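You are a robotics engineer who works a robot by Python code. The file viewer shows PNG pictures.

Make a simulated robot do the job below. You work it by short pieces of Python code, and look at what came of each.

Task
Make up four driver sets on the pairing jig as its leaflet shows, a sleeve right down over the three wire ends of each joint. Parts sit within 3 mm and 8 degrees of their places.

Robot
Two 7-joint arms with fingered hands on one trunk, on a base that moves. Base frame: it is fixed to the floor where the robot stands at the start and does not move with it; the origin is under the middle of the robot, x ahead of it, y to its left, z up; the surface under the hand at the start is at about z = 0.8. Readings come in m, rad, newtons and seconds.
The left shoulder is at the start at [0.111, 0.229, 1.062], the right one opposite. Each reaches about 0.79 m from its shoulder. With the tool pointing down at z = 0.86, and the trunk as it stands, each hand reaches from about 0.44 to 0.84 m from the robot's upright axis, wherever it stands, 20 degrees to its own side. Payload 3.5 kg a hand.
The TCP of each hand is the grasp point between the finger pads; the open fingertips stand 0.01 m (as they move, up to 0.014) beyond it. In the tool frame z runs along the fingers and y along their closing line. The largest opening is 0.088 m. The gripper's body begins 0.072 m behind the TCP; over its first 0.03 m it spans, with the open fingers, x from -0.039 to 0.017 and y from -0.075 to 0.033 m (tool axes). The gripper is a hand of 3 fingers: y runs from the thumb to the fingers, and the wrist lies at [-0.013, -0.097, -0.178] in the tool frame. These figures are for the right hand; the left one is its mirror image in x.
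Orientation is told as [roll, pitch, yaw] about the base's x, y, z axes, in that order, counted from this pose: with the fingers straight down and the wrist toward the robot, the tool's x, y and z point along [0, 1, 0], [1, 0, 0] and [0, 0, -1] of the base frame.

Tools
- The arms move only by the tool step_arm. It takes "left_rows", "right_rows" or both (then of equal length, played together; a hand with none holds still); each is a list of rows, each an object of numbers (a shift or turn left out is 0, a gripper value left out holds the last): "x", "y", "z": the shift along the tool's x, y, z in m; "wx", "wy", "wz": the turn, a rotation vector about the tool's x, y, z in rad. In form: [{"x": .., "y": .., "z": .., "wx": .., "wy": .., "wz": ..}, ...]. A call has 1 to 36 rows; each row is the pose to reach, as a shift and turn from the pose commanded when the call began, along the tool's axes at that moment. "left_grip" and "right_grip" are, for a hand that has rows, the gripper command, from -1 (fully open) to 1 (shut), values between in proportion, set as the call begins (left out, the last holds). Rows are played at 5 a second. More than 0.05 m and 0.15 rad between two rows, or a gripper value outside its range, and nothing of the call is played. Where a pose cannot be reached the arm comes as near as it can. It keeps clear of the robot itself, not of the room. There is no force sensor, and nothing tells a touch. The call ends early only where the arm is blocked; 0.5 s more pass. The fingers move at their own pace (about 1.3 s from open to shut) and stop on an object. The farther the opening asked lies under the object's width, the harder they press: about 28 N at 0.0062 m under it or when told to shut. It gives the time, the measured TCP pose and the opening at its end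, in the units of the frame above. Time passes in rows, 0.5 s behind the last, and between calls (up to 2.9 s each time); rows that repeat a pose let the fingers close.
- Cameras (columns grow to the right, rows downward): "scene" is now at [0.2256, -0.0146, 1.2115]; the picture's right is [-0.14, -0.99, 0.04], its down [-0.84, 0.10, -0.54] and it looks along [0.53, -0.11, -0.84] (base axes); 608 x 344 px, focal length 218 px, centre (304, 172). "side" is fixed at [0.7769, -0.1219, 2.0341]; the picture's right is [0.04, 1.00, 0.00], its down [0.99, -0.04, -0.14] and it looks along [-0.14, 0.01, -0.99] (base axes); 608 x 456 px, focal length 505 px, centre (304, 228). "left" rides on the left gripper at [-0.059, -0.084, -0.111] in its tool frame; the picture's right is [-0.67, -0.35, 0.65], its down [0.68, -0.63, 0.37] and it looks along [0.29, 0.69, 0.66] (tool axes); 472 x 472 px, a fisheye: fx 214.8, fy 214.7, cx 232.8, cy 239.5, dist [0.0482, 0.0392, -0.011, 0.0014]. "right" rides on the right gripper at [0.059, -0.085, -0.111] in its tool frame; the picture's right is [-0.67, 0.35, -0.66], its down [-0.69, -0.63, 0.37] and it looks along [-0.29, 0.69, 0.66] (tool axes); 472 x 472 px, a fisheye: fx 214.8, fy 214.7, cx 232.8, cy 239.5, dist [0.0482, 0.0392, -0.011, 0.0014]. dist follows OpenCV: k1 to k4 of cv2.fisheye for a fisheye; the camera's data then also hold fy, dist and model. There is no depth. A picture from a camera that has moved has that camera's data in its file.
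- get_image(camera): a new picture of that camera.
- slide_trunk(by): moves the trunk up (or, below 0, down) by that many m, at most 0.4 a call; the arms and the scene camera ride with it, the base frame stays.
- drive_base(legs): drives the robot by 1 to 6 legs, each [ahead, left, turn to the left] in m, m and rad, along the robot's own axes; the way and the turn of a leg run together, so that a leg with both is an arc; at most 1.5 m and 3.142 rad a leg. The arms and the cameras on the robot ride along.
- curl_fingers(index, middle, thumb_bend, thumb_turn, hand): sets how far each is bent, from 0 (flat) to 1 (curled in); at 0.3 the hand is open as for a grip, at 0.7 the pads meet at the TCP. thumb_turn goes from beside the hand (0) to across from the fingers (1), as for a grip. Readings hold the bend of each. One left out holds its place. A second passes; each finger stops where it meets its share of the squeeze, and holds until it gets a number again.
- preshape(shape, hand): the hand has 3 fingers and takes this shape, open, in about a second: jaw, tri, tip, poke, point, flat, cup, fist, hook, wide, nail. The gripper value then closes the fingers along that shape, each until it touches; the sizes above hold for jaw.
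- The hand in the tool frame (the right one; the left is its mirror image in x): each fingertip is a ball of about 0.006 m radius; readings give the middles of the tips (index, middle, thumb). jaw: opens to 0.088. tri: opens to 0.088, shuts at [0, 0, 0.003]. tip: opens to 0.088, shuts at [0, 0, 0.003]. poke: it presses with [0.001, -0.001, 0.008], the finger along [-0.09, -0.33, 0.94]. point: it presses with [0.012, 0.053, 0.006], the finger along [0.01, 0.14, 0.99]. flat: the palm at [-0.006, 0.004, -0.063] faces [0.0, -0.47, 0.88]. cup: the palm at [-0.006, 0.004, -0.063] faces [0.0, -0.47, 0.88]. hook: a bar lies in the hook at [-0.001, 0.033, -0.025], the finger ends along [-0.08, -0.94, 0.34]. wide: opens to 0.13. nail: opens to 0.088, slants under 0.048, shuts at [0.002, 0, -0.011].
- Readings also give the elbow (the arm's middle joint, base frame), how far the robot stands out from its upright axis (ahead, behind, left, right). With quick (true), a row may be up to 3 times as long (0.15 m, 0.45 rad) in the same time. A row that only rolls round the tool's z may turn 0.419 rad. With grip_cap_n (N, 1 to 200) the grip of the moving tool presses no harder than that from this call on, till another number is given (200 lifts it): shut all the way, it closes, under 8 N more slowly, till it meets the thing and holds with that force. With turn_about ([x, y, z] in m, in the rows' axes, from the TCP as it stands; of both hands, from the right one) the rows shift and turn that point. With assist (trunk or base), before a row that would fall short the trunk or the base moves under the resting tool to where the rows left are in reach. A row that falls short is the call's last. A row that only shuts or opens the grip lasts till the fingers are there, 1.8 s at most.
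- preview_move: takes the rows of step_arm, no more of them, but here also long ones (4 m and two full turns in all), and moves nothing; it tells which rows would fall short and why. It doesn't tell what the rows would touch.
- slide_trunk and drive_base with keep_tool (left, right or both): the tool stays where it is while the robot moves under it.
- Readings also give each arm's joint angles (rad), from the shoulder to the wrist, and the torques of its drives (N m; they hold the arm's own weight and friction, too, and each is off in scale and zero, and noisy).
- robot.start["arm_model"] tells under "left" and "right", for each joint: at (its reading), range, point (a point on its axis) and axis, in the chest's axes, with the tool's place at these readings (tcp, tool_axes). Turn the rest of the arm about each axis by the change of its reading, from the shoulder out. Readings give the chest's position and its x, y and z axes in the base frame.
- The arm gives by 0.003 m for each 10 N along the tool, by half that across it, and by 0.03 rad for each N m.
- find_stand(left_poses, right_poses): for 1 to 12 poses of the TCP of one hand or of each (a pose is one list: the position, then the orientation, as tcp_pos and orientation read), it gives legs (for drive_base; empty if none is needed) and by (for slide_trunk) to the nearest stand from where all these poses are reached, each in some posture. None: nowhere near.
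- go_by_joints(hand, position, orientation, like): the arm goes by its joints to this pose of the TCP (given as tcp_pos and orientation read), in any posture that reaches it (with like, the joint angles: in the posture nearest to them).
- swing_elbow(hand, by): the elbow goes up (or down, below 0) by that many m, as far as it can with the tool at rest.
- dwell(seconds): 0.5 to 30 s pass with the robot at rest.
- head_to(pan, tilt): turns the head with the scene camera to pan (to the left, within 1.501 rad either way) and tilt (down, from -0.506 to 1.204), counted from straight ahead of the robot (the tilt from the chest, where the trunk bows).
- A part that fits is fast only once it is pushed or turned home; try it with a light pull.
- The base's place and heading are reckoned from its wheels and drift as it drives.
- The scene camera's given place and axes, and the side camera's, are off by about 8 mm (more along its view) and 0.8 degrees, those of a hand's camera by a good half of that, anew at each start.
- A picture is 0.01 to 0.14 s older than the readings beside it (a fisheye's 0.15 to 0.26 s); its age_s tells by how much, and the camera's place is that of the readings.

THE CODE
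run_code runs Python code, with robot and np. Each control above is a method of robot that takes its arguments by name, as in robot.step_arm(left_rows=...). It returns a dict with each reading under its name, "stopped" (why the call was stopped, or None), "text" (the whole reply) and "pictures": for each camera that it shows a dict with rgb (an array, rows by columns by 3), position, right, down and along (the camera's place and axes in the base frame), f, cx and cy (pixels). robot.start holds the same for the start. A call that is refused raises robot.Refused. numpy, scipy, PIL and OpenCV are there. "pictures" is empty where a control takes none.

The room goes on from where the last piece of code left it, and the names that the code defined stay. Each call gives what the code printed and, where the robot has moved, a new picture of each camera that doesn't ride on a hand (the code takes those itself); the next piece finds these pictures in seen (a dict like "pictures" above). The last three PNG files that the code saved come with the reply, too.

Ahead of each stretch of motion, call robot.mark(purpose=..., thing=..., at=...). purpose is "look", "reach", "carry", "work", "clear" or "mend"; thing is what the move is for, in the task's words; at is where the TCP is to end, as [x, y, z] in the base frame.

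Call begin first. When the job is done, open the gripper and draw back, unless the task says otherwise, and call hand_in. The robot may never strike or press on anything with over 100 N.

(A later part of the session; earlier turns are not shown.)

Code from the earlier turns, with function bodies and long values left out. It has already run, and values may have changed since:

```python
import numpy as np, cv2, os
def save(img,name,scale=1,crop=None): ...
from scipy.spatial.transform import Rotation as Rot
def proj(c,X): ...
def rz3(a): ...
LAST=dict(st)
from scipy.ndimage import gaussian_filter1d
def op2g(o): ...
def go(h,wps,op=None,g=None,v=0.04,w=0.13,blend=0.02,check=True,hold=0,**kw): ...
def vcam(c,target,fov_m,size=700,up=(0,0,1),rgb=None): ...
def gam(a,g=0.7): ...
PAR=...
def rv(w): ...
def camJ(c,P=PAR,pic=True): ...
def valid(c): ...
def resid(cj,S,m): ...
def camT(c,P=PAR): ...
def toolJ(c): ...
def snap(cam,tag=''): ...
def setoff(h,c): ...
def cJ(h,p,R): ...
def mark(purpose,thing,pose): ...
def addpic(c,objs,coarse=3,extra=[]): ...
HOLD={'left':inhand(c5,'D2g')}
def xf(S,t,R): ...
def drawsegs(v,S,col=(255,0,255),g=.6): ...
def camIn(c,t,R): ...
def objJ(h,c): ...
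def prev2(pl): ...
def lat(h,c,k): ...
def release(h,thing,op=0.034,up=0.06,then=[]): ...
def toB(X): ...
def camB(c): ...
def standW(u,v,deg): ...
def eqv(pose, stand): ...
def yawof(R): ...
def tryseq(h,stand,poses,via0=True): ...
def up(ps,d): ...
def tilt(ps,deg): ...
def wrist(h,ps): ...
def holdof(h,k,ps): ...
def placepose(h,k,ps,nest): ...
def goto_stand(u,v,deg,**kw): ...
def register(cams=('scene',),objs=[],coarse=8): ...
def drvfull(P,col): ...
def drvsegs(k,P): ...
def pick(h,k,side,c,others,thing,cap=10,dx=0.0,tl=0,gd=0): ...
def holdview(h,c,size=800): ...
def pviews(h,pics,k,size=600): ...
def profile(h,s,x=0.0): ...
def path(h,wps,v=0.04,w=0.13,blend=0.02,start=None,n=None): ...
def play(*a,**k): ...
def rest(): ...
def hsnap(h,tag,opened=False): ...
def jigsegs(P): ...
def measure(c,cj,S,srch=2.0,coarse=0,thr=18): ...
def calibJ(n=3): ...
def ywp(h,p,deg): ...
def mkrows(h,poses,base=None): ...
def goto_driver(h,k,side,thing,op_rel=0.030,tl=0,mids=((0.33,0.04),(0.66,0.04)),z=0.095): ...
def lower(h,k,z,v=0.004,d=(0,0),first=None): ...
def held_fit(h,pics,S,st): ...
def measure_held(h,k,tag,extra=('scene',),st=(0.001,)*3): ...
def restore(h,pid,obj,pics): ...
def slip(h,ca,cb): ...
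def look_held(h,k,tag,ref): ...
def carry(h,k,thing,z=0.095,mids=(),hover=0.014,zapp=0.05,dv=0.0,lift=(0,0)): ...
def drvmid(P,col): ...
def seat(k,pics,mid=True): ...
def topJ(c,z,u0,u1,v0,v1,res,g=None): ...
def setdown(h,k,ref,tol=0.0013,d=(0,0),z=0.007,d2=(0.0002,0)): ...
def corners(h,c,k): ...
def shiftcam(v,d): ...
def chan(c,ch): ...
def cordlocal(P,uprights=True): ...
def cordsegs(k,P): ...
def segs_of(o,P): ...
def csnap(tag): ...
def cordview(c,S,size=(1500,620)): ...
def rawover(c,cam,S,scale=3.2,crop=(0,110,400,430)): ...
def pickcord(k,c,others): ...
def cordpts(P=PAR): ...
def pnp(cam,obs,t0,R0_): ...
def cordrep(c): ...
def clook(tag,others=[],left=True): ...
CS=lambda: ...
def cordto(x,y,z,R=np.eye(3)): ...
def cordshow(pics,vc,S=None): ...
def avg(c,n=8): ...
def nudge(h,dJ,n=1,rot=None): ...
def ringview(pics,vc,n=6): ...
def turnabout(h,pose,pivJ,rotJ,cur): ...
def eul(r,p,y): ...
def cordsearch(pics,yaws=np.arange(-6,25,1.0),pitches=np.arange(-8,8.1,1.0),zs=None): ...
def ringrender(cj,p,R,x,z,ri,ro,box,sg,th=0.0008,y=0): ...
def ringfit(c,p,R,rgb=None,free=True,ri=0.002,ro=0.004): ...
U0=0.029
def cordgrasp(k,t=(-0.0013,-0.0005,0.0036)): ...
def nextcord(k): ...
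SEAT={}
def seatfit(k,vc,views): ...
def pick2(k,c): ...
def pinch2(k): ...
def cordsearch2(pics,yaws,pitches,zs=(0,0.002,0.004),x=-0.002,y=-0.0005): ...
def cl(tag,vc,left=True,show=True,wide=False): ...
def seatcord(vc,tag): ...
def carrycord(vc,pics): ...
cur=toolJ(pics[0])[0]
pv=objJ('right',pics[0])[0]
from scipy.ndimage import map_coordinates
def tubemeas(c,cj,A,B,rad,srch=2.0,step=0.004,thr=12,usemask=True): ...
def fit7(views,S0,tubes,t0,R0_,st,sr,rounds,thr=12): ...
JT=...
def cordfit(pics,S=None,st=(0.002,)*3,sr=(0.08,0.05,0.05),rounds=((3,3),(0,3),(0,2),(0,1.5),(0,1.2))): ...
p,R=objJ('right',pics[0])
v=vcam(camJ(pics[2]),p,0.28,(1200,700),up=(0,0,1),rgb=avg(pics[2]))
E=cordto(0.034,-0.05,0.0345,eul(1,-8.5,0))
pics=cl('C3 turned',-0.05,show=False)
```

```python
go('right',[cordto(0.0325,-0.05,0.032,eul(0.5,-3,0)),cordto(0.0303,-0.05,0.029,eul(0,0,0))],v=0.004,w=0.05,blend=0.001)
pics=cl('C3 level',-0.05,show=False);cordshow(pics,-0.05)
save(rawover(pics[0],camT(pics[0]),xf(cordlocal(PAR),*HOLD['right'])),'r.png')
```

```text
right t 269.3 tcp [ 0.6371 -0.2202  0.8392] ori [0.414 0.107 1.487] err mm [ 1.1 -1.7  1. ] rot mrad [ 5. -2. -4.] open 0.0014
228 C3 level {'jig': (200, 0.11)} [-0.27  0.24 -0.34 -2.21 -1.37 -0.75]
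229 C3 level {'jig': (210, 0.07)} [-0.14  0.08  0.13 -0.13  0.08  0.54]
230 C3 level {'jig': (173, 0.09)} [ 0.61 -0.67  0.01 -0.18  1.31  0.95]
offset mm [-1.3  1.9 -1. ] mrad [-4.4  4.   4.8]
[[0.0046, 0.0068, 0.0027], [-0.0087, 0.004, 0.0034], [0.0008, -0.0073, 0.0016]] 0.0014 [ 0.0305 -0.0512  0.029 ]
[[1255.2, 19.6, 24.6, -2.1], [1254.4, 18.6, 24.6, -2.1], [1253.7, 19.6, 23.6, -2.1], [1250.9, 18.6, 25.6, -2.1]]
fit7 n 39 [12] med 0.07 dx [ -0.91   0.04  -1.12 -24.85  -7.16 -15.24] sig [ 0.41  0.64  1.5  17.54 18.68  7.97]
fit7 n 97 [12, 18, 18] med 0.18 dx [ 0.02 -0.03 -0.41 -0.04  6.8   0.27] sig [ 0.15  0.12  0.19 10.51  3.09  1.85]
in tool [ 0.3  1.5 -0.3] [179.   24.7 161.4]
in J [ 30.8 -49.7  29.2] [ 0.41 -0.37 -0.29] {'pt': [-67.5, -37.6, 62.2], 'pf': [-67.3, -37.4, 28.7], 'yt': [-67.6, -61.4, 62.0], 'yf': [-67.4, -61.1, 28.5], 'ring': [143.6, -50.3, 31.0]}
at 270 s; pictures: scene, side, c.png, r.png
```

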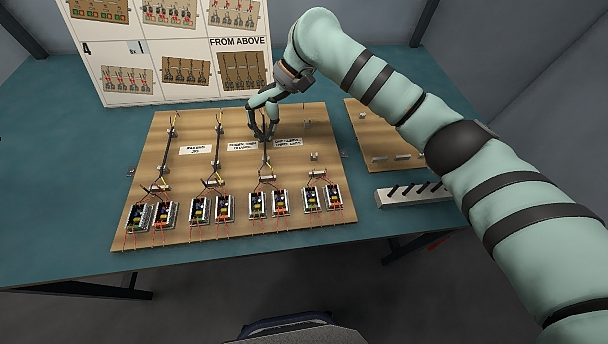

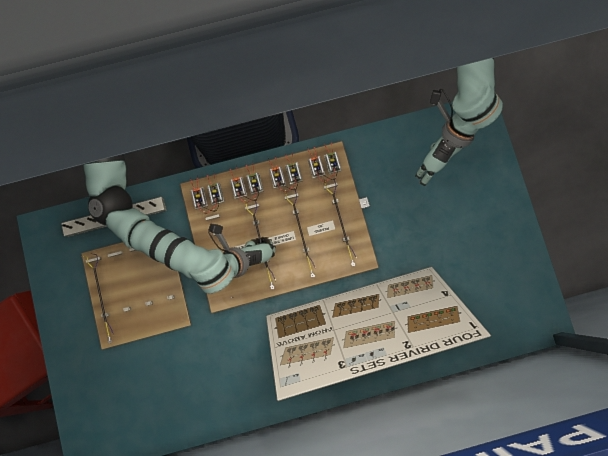

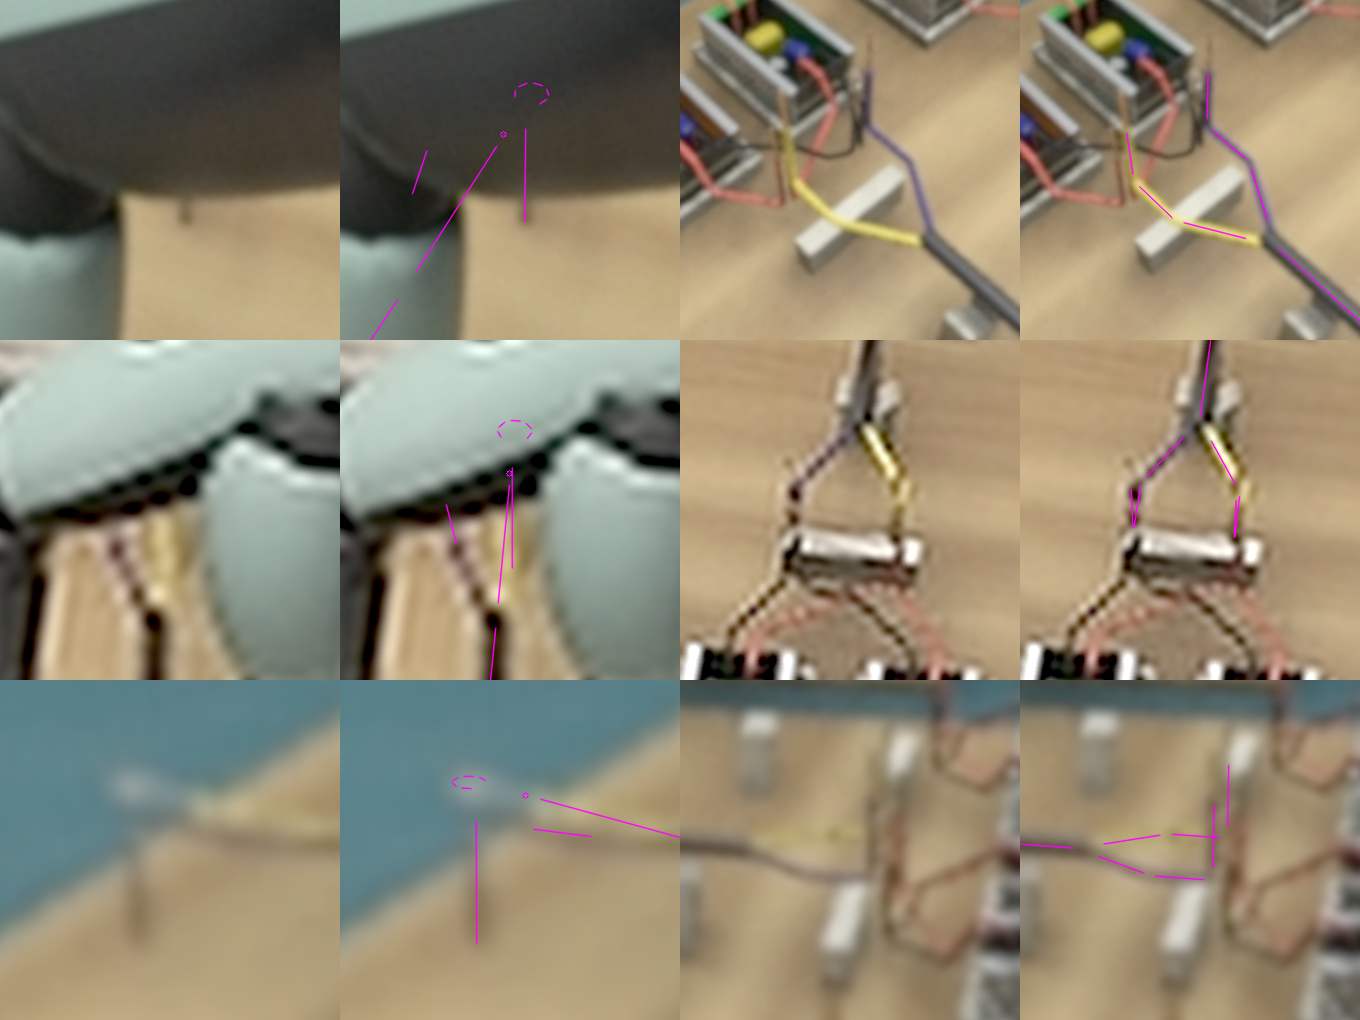

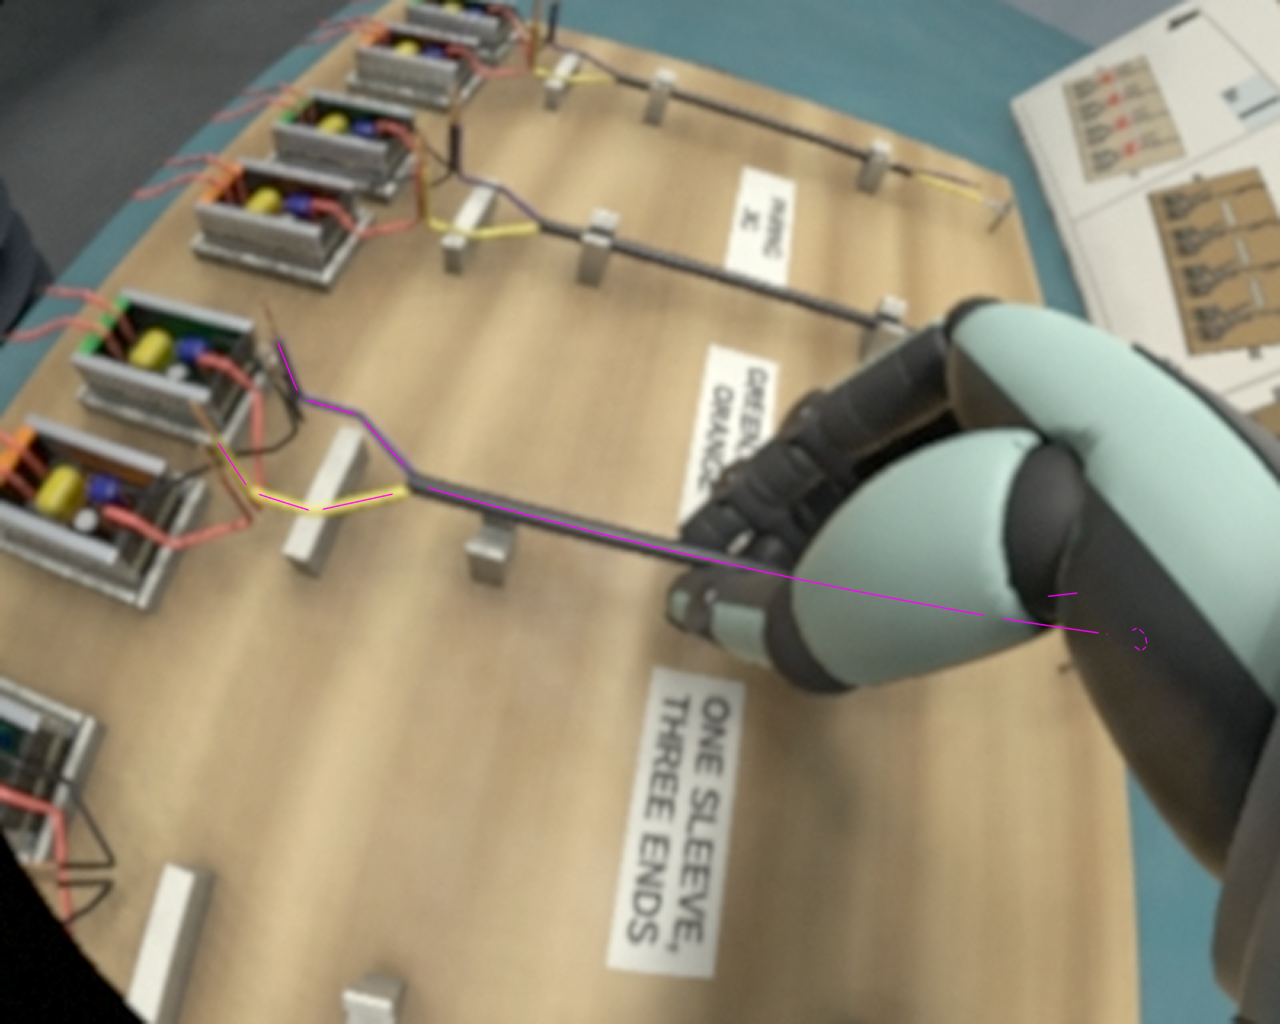

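```python
H3=(np.array([0.0002,0.0015,-0.0002]),eul(178.9,24.63,161.42));HOLD['right']=H3
go('right',[cordto(0.0292,-0.05,0.0248)],v=0.0025,w=0.02)
pics=cl('C3 near pin',-0.05,show=False);cordshow(pics,-0.05)
HOLD['right']=H3;cordrep(pics[0])
```

```text
right t 270.7 tcp [ 0.6371 -0.2206  0.836 ] ori [0.421 0.12  1.491] err mm [ 2.7 -1.5  2.1] rot mrad [-0.  2. -7.] open 0.0014
231 C3 near pin {'jig': (197, 0.1)} [-0.82 -0.04 -0.16 -0.99 -0.49  0.89]
232 C3 near pin {'jig': (213, 0.07)} [-0.13  0.09  0.13 -0.15  0.09  0.58]
233 C3 near pin {'jig': (176, 0.1)} [ 0.59 -0.72  0.06 -0.06  1.45  1.18]
offset mm [-1.   1.5 -1.9] mrad [ 0.3 -1.3  5.3]
[[0.0046, 0.0068, 0.0027], [-0.0087, 0.004, 0.0034], [0.0008, -0.0073, 0.0016]] 0.0014 [ 0.0287 -0.051   0.0256]
[[1176.4, 18.6, 24.6, -2.2], [1169.0, 18.6, 25.6, -2.2], [1167.1, 19.6, 23.6, -2.2], [1166.2, 18.6, 24.6, -0.2]]
fit7 n 39 [12] med 0.1 dx [ -0.36  -0.24  -0.68 -39.28   0.65   4.14] sig [ 0.43  0.61  1.42 18.12 17.27  7.63]
fit7 n 101 [12, 18, 18] med 0.18 dx [-0.41  0.22 -1.06 14.67  0.57 -3.02] sig [ 0.15  0.13  0.18 10.46  2.68  1.79]
in tool [ 0.2  1.4 -0.3] [178.6  24.6 161.4]
in J [ 29.1 -49.6  25.7] [-0.5   0.43  0.03] {'pt': [-68.9, -37.5, 59.9], 'pf': [-69.1, -37.8, 26.4], 'yt': [-68.8, -61.3, 60.1], 'yf': [-69.1, -61.6, 26.6], 'ring': [141.9, -49.5, 25.9]}
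in tool [ 0.2  1.5 -0.2] [178.9  24.6 161.4]
in J [ 29.  -49.6  25.7] [-0.19  0.36 -0.03] {'pt': [-69.0, -37.5, 59.8], 'pf': [-69.2, -37.6, 26.3], 'yt': [-69.0, -61.3, 59.8], 'yf': [-69.2, -61.4, 26.3], 'ring': [141.8, -49.6, 26.0]}
at 271 s; pictures: scene, side, c.png
```

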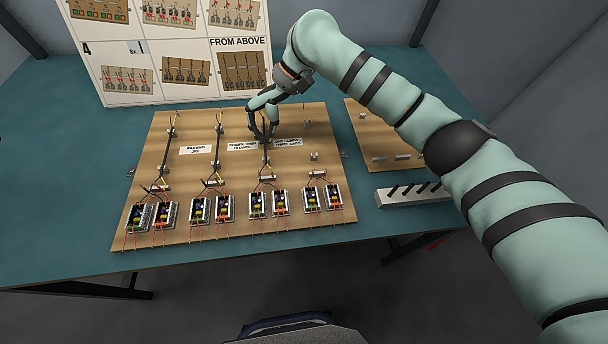

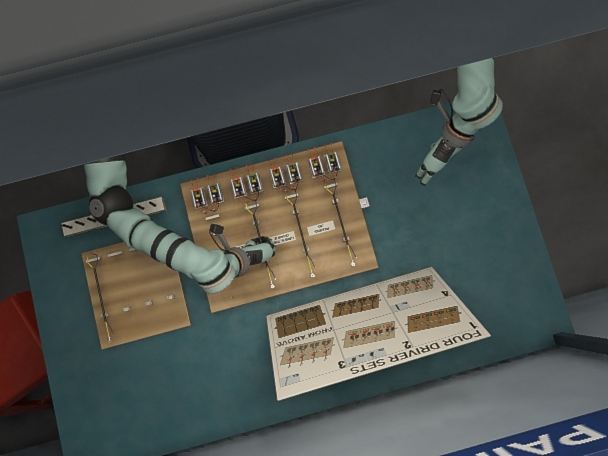

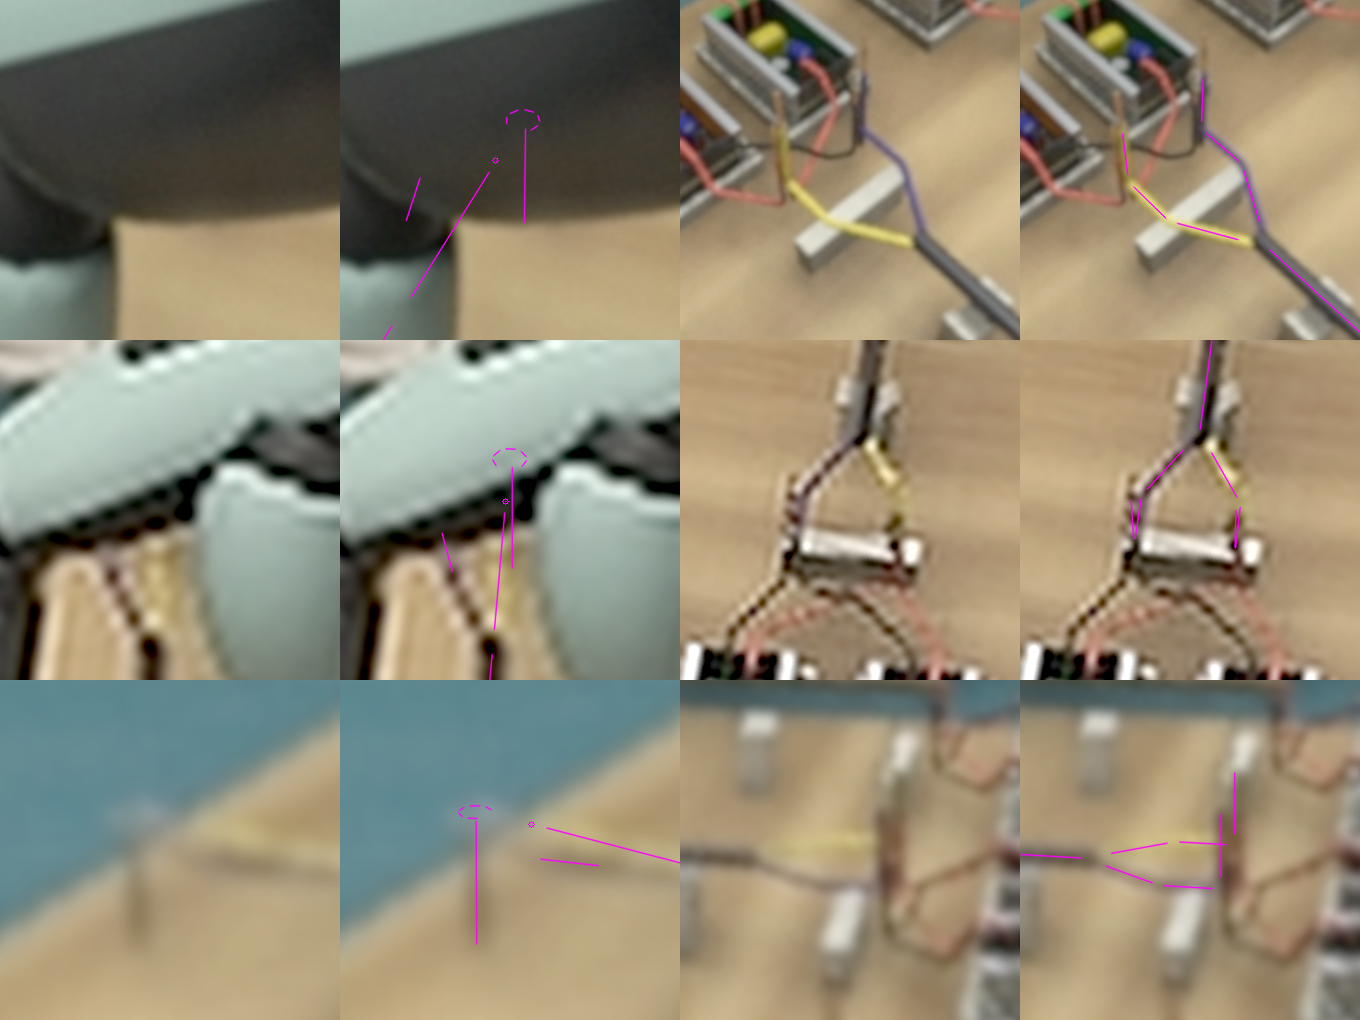

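```python
play({'right':[nudge('right',[0.0001,-0.0003,-0.0015]),nudge('right',[0.0002,-0.0003,-0.003]),nudge('right',[0.0003,-0.0003,-0.005])]})
pics=cl('C3 down',-0.05,show=False);cordshow(pics,-0.05)
```

```text
right t 272.1 tcp [ 0.6361 -0.2222  0.83  ] ori [0.421 0.12  1.491] err mm [ 1.3 -2.9  1.1] rot mrad [-0.  2. -7.] open 0.0014
234 C3 down {'jig': (203, 0.1)} [-0.17  0.19 -0.36 -1.11 -0.03  0.62]
235 C3 down {'jig': (210, 0.07)} [-0.15  0.07  0.12 -0.1   0.1   0.51]
236 C3 down {'jig': (173, 0.09)} [ 0.62 -0.7   0.05 -0.04  1.45  1.06]
offset mm [-1.   2.7 -1.2] mrad [-0.1 -1.2  5.3]
[[0.0046, 0.0068, 0.0027], [-0.0087, 0.004, 0.0034], [0.0008, -0.0073, 0.0016]] 0.0014 [ 0.0287 -0.0525  0.0199]
[[1139.3, 18.6, 25.6, -2.2], [1136.8, 18.6, 24.6, -0.2], [1132.5, 18.6, 24.6, -2.2], [1127.7, 18.6, 23.6, -0.2]]
fit7 n 36 [12] med 0.06 dx [ -0.9   -0.39  -0.34 -17.89  -4.57  -3.65] sig [ 0.55  0.69  1.59 22.65 20.13  8.63]
fit7 n 93 [12, 19, 19] med 0.14 dx [-0.    0.51 -1.43 -3.36 21.34  7.8 ] sig [ 0.17  0.12  0.19 11.06  3.15  1.83]
in tool [ 0.3  1.6 -0.2] [178.7  24.7 161.2]
in J [ 29. -51.  20.] [-0.29  0.31  0.19] {'pt': [-69.1, -39.2, 54.0], 'pf': [-69.2, -39.4, 20.5], 'yt': [-69.0, -63.0, 54.1], 'yf': [-69.2, -63.2, 20.6], 'ring': [141.8, -50.6, 20.4]}
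at 273 s; pictures: scene, side, c.png
```

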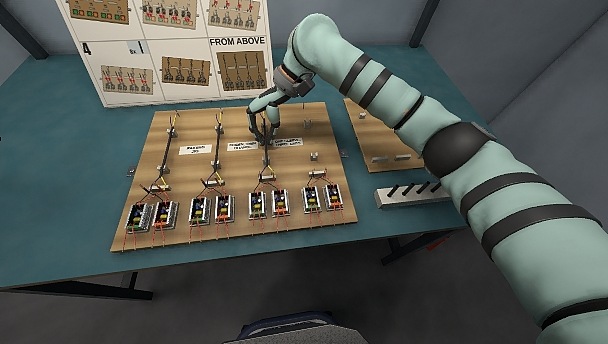

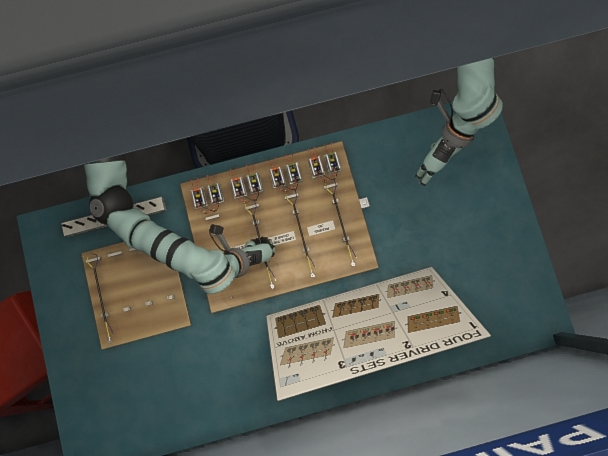

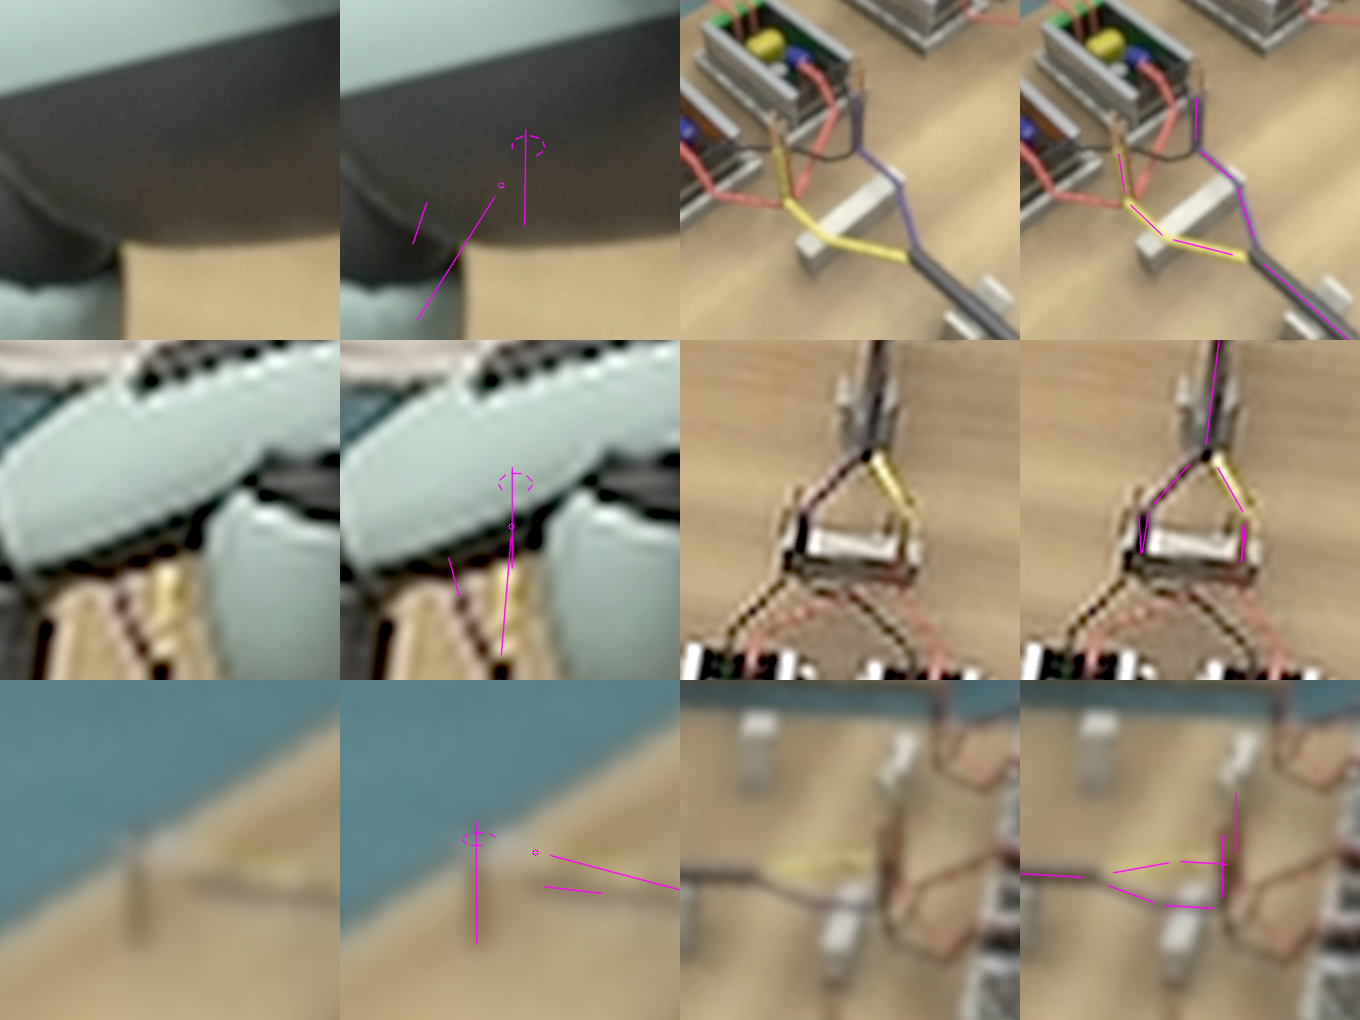

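```python
mark('carry','cord',cordto(0.0289,-0.05,0.015))
go('right',[cordto(0.0289,-0.0502,0.0185,eul(0,0.1,0.05)),cordto(0.0289,-0.0502,0.0148,eul(0,0.05,0.05))],v=0.003,w=0.02,blend=0.001)
pics=cl('C3 seated',-0.05,show=False);cordshow(pics,-0.05)
```

```text
right t 273.7 tcp [ 0.6354 -0.2203  0.8264] ori [0.415 0.11  1.493] err mm [ 0.8 -1.7  2.7] rot mrad [ 3. -2. -1.] open 0.0013
237 C3 seated {'jig': (195, 0.11)} [-0.77  0.1  -1.15  0.26 -1.04 -0.11]
238 C3 seated {'jig': (209, 0.07)} [-0.1   0.08  0.13 -0.1   0.08  0.52]
239 C3 seated {'jig': (171, 0.08)} [ 0.48 -0.51 -0.24 -0.58  1.38  1.26]
offset mm [-1.   2.3 -1.4] mrad [-3.9  2.9  2.1]
[[0.0046, 0.0068, 0.0027], [-0.0086, 0.0042, 0.0021], [0.0008, -0.0073, 0.0016]] 0.0019 [ 0.0287 -0.0514  0.0149]
[[1156.9, 18.8, 26.7, -2.2], [1143.1, 18.8, 25.7, -2.2], [1133.3, 18.8, 24.7, -0.2], [1130.6, 18.8, 24.7, -2.2]]
fit7 n 37 [10] med 0.06 dx [ -0.79  -0.14  -0.24 -29.37  11.93  -8.15] sig [ 0.48  0.64  1.47 18.39 18.03  7.9 ]
fit7 n 94 [10, 19, 18] med 0.12 dx [-0.09  0.17 -0.65  2.26  6.48  1.24] sig [ 0.16  0.13  0.19 10.65  2.92  1.94]
in tool [ 0.6  1.5 -1. ] [178.7  25.6 161.6]
in J [ 29.  -49.8  16. ] [-0.06 -1.17 -0.21] {'pt': [-69.8, -37.6, 47.4], 'pf': [-69.1, -37.6, 13.9], 'yt': [-69.9, -61.3, 47.5], 'yf': [-69.2, -61.3, 14.0], 'ring': [141.8, -50.2, 19.3]}
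at 274 s; pictures: scene, side, c.png
```

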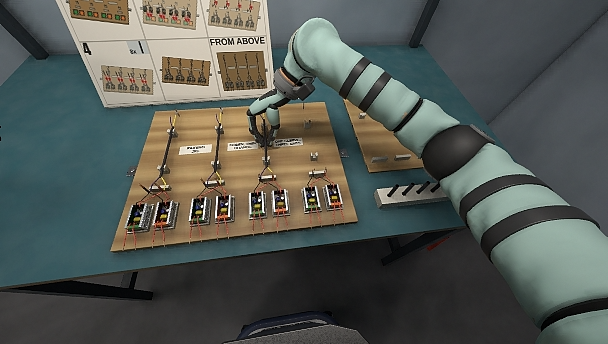

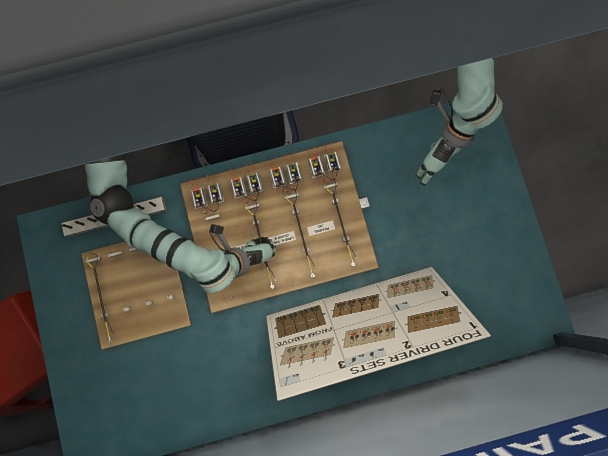

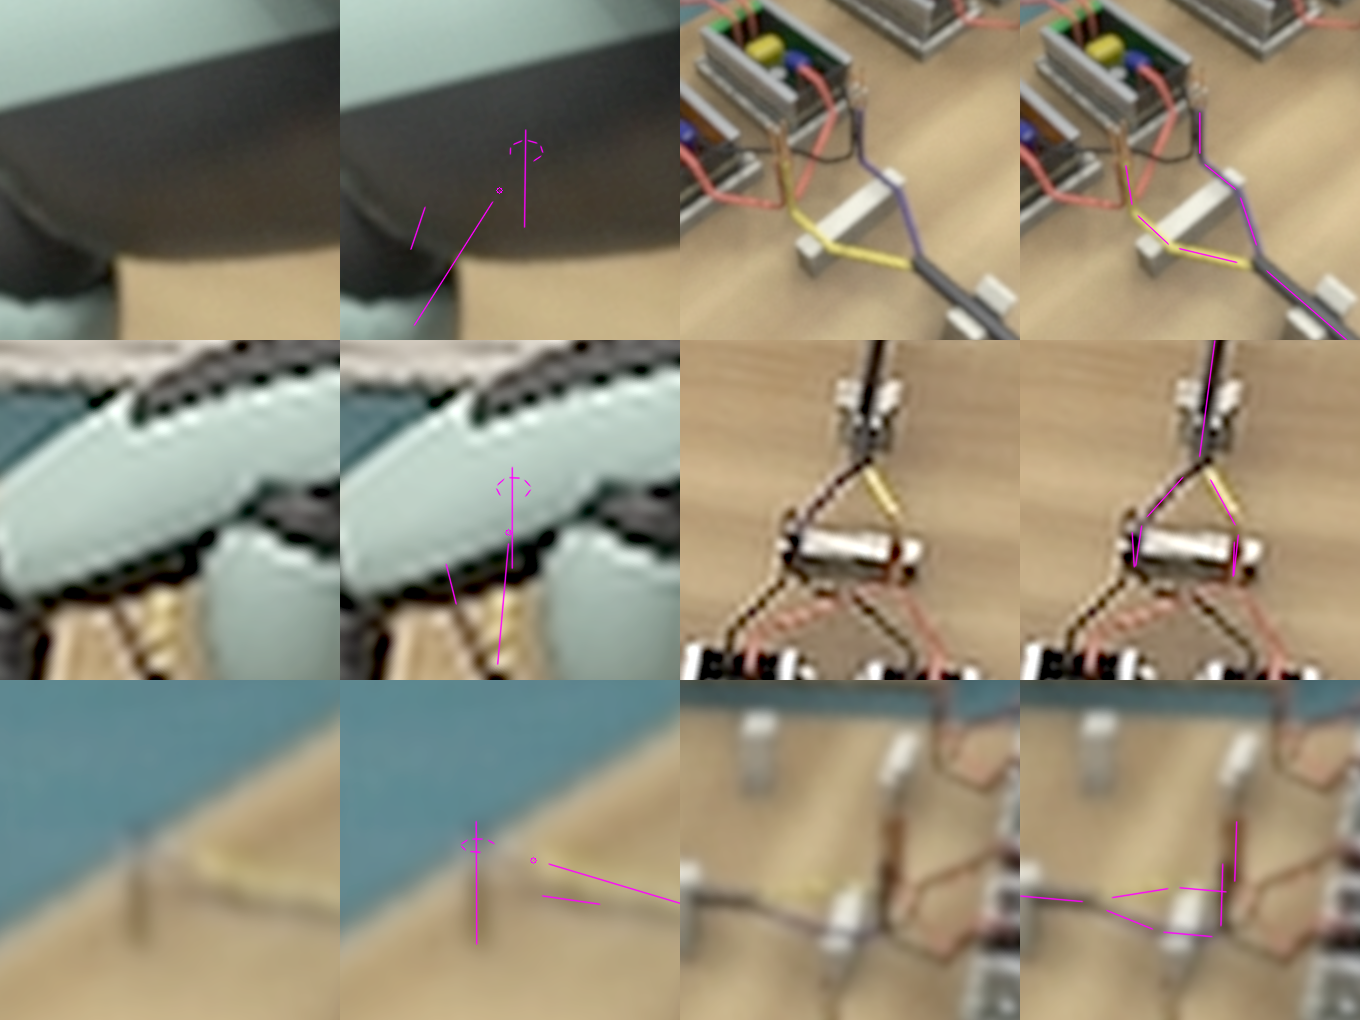

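```python
RH=eul(180,5,180-4)
def cordgrasp(k,t=(-0.0035,-0.0003,0.004)):
    R=rz3(PAR[k+'_2'])@RH.T;return np.array([PAR[k+'_0'],PAR[k+'_1'],PAR['cz']])-R@np.array(t),R
def nextcord(k):
    p,R=cordgrasp(k);H=cJ('right',p+[0,0,0.03],R)
    U=nudge('right',[0,0,0.045]);mark('clear','cord',U)
    play({'right':[nudge('right',[0,0,0.0003]),nudge('right',[0,0,0.001]),nudge('right',[0,0,0.002])]},{'right':op2g(0.028)})
    mark('reach','cord',cJ('right',p,R))
    return go('right',[U,cJ('right',p+[0,0.03,0.055],R),H],v=0.04,w=0.1)
nextcord('C4')
c=hsnap('right','C4 hover');addpic(c,['jig'],3);setoff('right',c)
s=snap('scene','C4 hover');addpic(s,['jig'],2);l=hsnap('left','C4 hover');addpic(l,['jig'],2)
def seatfit(k,vc,views):
    t,R=SEAT.get(k,(np.array([0.029,vc,0.0143]),np.eye(3)))
    t,R=fit7([(x,camJ(x)) for x in views],cordlocal(PAR,False)[1:],[(np.array([-0.04,0,0]),np.array([0.04,0,0]),0.0025,None)],t,R,(0.001,)*3,(0.03,0.02,0.02),((0,2),(0,1.5),(0,1.2)))
    SEAT[k]=(t,R);print(k,np.round(t*1000,1),np.round(Rot.from_matrix(R).as_euler('xyz',degrees=True),2));return t,R
for k,vc in ((1,.15),(2,.05),(3,-.05)): seatfit(k,vc,[s,l])
v=vcam(camJ(l),[0.03,0.0,0.01],0.36,(1200,800),up=(0,0,1),rgb=avg(l));v['rgb']=np.clip(v['rgb'],0,255).astype(np.uint8);save(gam(v['rgb'],.7),'l.png')
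save(s['rgb'],'s.png',4,(100,90,370,260))
```

```text
right t 275.9 tcp [ 0.6366 -0.2224  0.8295] ori [0.414 0.108 1.491] err mm [ 2.  -3.8  3.8] rot mrad [ 5. -3. -3.] open 0.0287
right t 279.4 tcp [ 0.7452 -0.6091  0.8514] ori [0.09  0.012 1.721] err mm [ 1.7 -0.7 -0.1] rot mrad [-2. -1.  0.] open 0.0283
240 C4 hover {'jig': (121, 0.14)} [-0.21  0.31  0.57  0.13  0.88 -0.06]
offset mm [-1.2  0.3 -0.4] mrad [-0.1 -1.4 -0.5]
241 C4 hover {'jig': (218, 0.07)} [-0.22  0.12  0.13 -0.34 -0.14  0.58]
242 C4 hover {'jig': (186, 0.09)} [ 0.11 -0.42 -0.28 -0.35  1.33  1.1 ]
fit7 n 62 [19, 19] med 0.06 dx [ 0.16  0.08  0.02 -2.32 -0.62  1.44] sig [ 0.47  0.13  0.15 22.59  2.92  2.41]
1 [ 29.3 150.5  14.5] [-1.44 -0.01 -0.03]
fit7 n 63 [20, 20] med 0.06 dx [ 0.24  0.08 -0.17 -2.17  3.17 -0.61] sig [ 0.5   0.15  0.17 23.78  3.32  2.79]
2 [29.6 49.9 14.2] [-0.62  0.09 -0.27]
fit7 n 57 [19, 19] med 0.1 dx [ 0.62  0.27 -0.35 -3.38  0.67  1.53] sig [ 0.59  0.18  0.22 24.67  4.09  3.59]
3 [ 29.6 -49.7  13.9] [-0.19  0.04  0.09]
frame diff 5.7880187
at 280 s; pictures: scene, side, l.png, s.png
```

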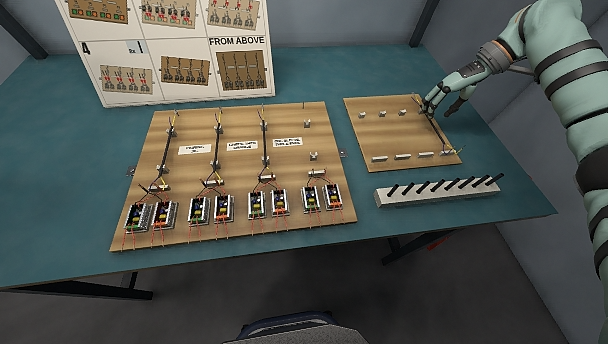

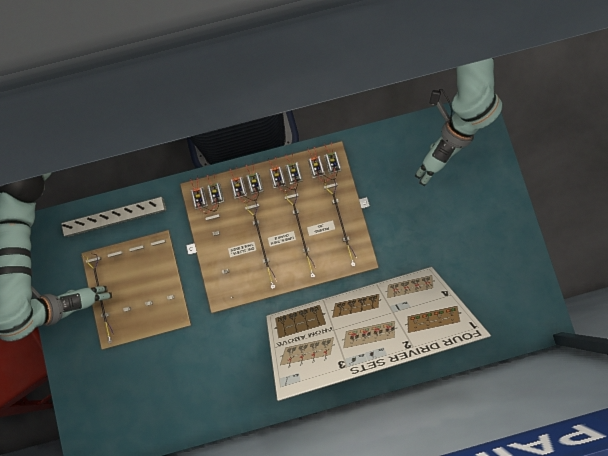

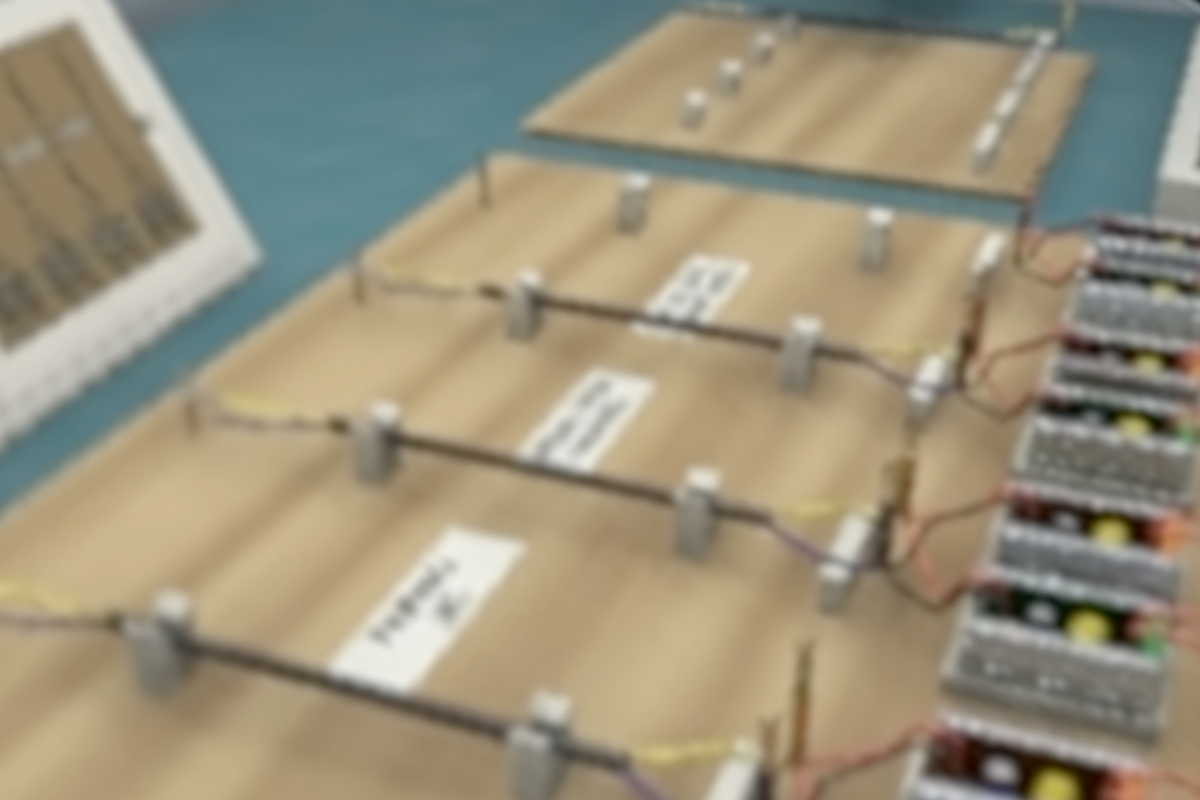

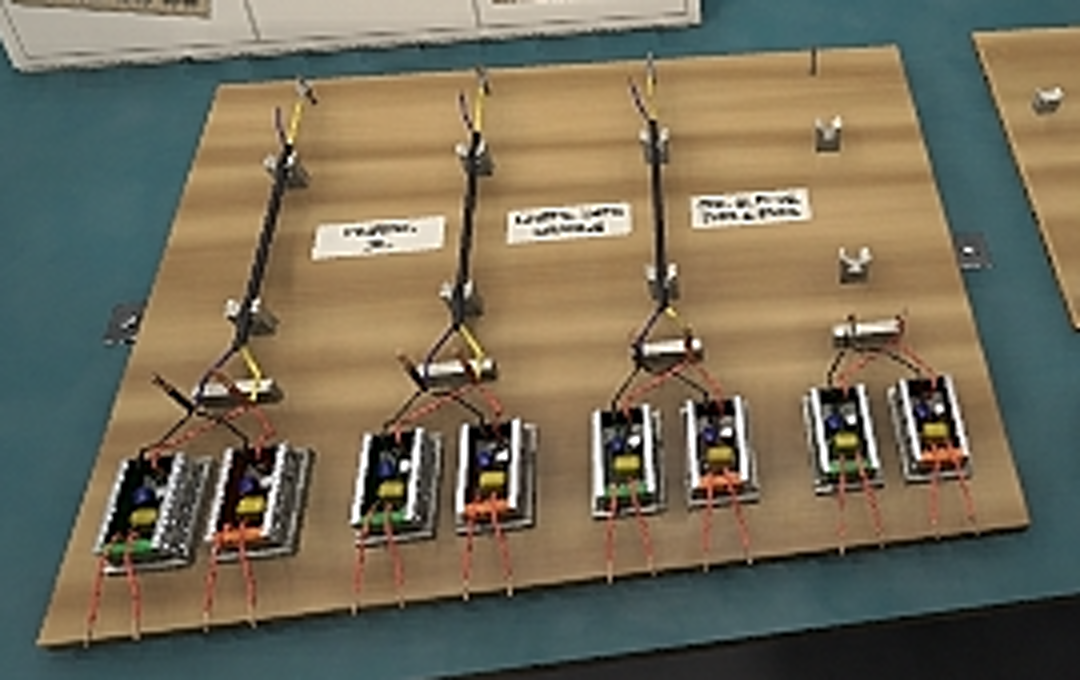

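```python
def pinch2(k):
    p,R=cordgrasp(k,(-0.0035,-0.0002,0.0042));G=cJ('right',p,R)
    play({'right':[G,G,G]},{'right':op2g(0.003)},grip_cap_n=4);print(LAST['right_fingertips'])
c2=pick2('C4',c)
pinch2('C4')
pics=cl('C4 pinched',-0.15,left=False,wide=True)
```

```text
240 C4 hover {'jig': (121, 0.13)} [-0.21  0.31  0.57  0.13  0.88 -0.06]
offset mm [-1.2  0.3 -0.4] mrad [-0.1 -1.4 -0.5]
fit6 n 32 med 0.09 dx [ 0.27  1.08 -0.08 -2.69  0.41 -1.47] sig [0.15 0.12 0.18 8.49 1.84 1.33]
C4 [ 0.0545 -0.4549  0.0084] -0.0014749342310419558
right t 281.1 tcp [ 0.7459 -0.6105  0.8214] ori [0.086 0.004 1.72 ] err mm [ 2.5 -1.3 -1.2] rot mrad [2. 1. 4.] open 0.0202
243 C4 at {'jig': (113, 0.12)} [-0.67  0.57  0.91 -0.49  0.13  0.7 ]
offset mm [-2.   0.2 -0.3] mrad [-3.1  0.5 -4.5]
fit7 n 47 [12] med 0.08 dx [ 0.11  0.4   0.43 -4.43 -3.8  -1.48] sig [ 0.19  0.24  0.39 12.64  4.98  3.01]
in tool [-2.7  0.1  3.6] [179.6   5.1 176.3]
in J [  54.6 -454.5    8.8] [-0.25 -0.22 -0.17] {'pt': [-43.7, -442.2, 41.9], 'pf': [-43.6, -442.4, 8.4], 'yt': [-43.8, -466.0, 42.0], 'yf': [-43.6, -466.1, 8.5], 'ring': [167.4, -454.9, 10.2]}
[[0.0052, 0.0161, 0.0029], [-0.0088, 0.0155, 0.0026], [0.0003, -0.0155, 0.0019]]
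right t 282.7 tcp [ 0.7456 -0.6102  0.8216] ori [0.086 0.004 1.711] err mm [ 3.  -0.8 -1.3] rot mrad [ 5. -1. -1.] open 0.0066
[[0.0049, 0.0086, 0.0024], [-0.0094, 0.0086, 0.0026], [0.001, -0.0078, 0.0019]]
244 C4 pinched {'jig': (112, 0.12)} [-0.61  0.8   0.77 -0.94  0.4   0.79]
245 C4 pinched {'jig': (218, 0.06)} [-0.22  0.14  0.14 -0.32 -0.12  0.58]
offset mm [-2.6  0.3 -0.2] mrad [-5.2  1.3 -0.4]
[[0.0049, 0.007, 0.0027], [-0.009, 0.0077, 0.0034], [0.0001, -0.0072, 0.0021]] 0.0056 [ 0.052  -0.4547  0.0129]
[[1535.9, 4.0, 3.0, 2.0], [1483.7, 4.0, 4.0, 2.0], [1448.3, 3.0, 5.0, 2.0], [1432.0, 3.0, 6.0, -1.0]]
fit7 n 49 [13] med 0.12 dx [  0.51   1.42  -0.94 -53.85 -27.14  -4.62] sig [ 0.28  0.42  0.68 19.68  8.47  5.33]
fit7 n 79 [13, 13] med 0.13 dx [-0.07  0.04 -0.07  3.11 -1.6  -1.19] sig [0.11 0.11 0.16 9.88 2.28 1.6 ]
in tool [-3.1  0.7  3. ] [177.1   4.7 176.3]
in J [  54.9 -454.2    9.6] [-2.8   0.27 -0.6 ] {'pt': [-43.0, -439.7, 43.0], 'pf': [-43.2, -441.3, 9.5], 'yt': [-43.2, -463.4, 44.1], 'yf': [-43.4, -465.1, 10.7], 'ring': [167.7, -455.4, 10.1]}
at 283 s; pictures: scene, side, r.png
```

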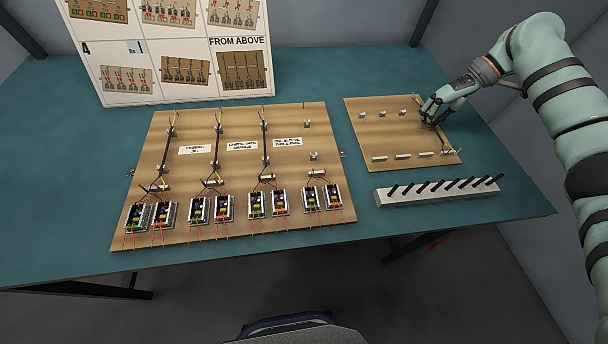

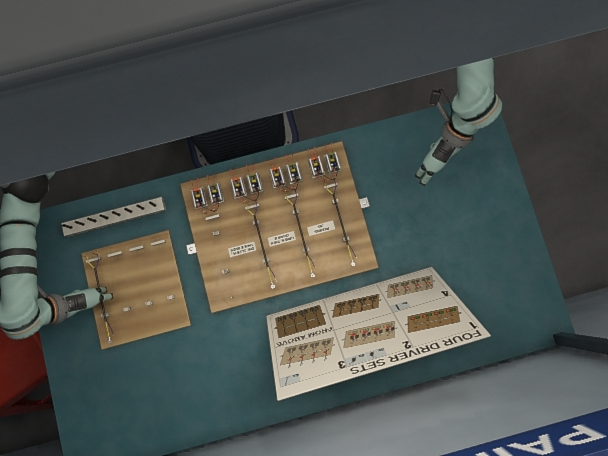

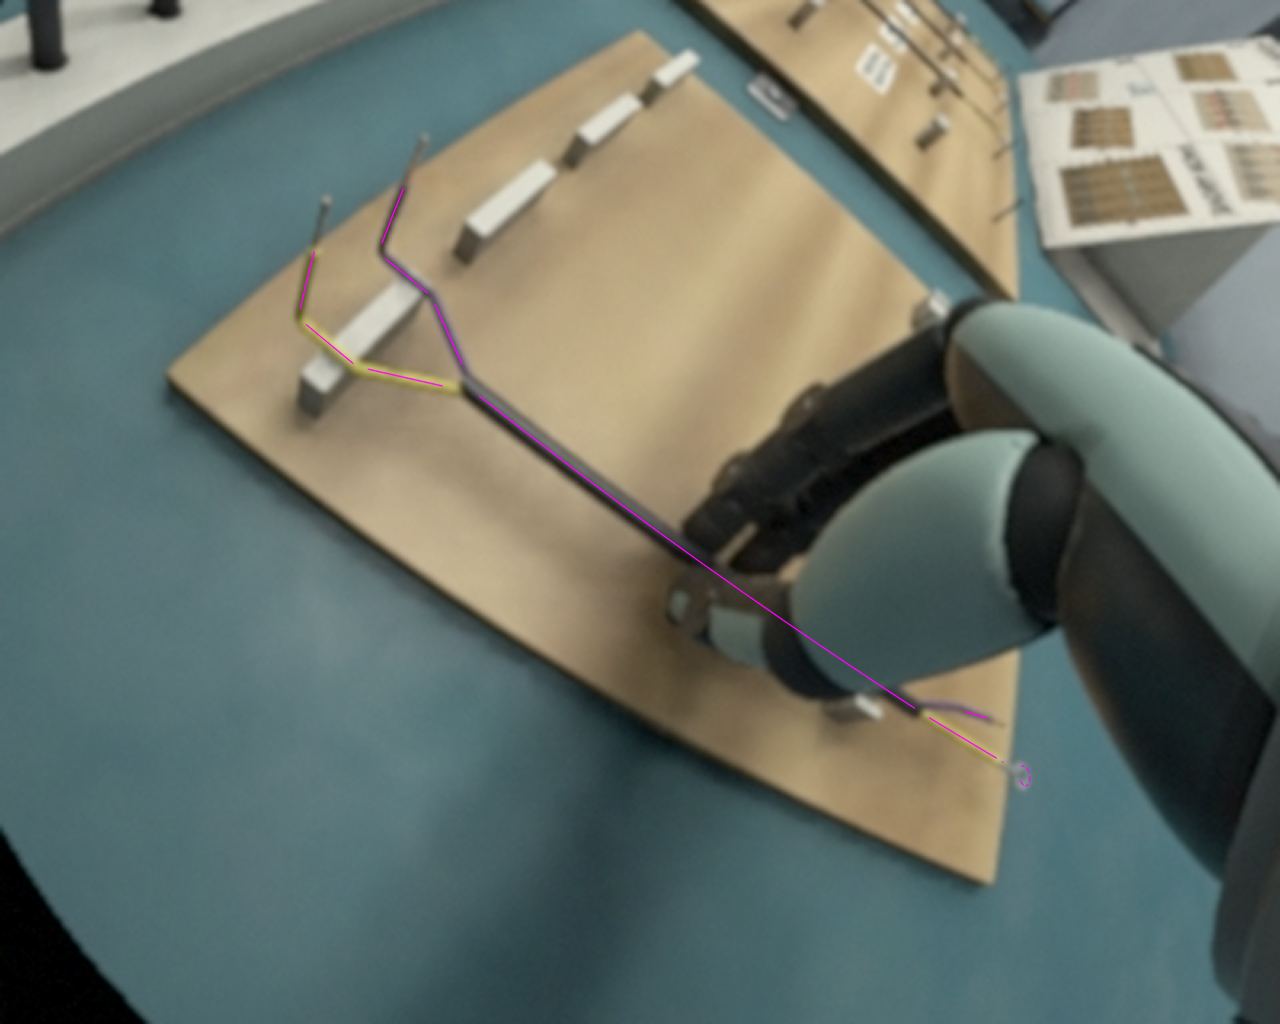

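```python
def carrycord(vc,pics,zh=0.06):
    p,R=objJ('right',pics[0]);E=cordto(0.034,vc,zh);mark('carry','cord',cordto(U0,vc,0.0142))
    return go('right',[cordto(p[0],p[1],0.035,R),cordto(0.052,p[1]+0.03,0.07,R),cordto(0.036,vc-0.04,0.07),E],v=0.022,w=0.08)
if carrycord(-0.15,pics): pics=cl('C4 above',-0.15,wide=True,show=False)
save(rawover(pics[0],camT(pics[0]),xf(cordlocal(PAR),*HOLD['right'])),'r.png')
```

```text
right t 287.7 tcp [ 0.658  -0.3186  0.8716] ori [ 0.087 -0.043  1.721] err mm [ 1.3 -1.6 -1.6] rot mrad [ 3.  1. -2.] open 0.0058
246 C4 above {'jig': (184, 0.13)} [-0.51 -0.09  0.32 -1.9   0.06  0.74]
247 C4 above {'jig': (210, 0.08)} [-0.13  0.09  0.15 -0.2   0.07  0.58]
248 C4 above {'jig': (182, 0.08)} [ 0.4  -0.73 -0.03  0.25  1.43  0.7 ]
offset mm [-1.   1.9  0.7] mrad [-1.8 -0.6  0.8]
[[0.0051, 0.0082, 0.0033], [-0.009, 0.0077, 0.0034], [0.0003, -0.007, 0.0025]] 0.0058 [ 0.0292 -0.1518  0.0623]
[[1749.6, 1.0, 3.0, 2.0], [1743.5, 1.0, 4.0, 2.0], [1660.5, 0.0, 5.0, 2.0], [1659.6, 0.0, 6.0, 2.0]]
fit7 n 54 [13] med 0.12 dx [ -0.22   1.48  -1.54 -24.17 -31.4   -7.99] sig [ 0.31  0.38  0.61 18.76  7.42  4.77]
fit7 n 109 [13, 18, 18] med 0.2 dx [-0.01 -0.02 -0.05 -1.36  0.35 -0.06] sig [0.12 0.1  0.14 9.78 1.95 1.45]
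in tool [-2.9  0.7  3.6] [178.6   4.8 179.4]
in J [  31.8 -151.2   58.4] [ 1.02  0.16 -3.21] {'pt': [-65.5, -134.4, 92.4], 'pf': [-65.5, -133.8, 58.9], 'yt': [-66.8, -158.1, 92.0], 'yf': [-66.9, -157.5, 58.5], 'ring': [144.4, -157.5, 59.2]}
at 288 s; pictures: scene, side, r.png
```

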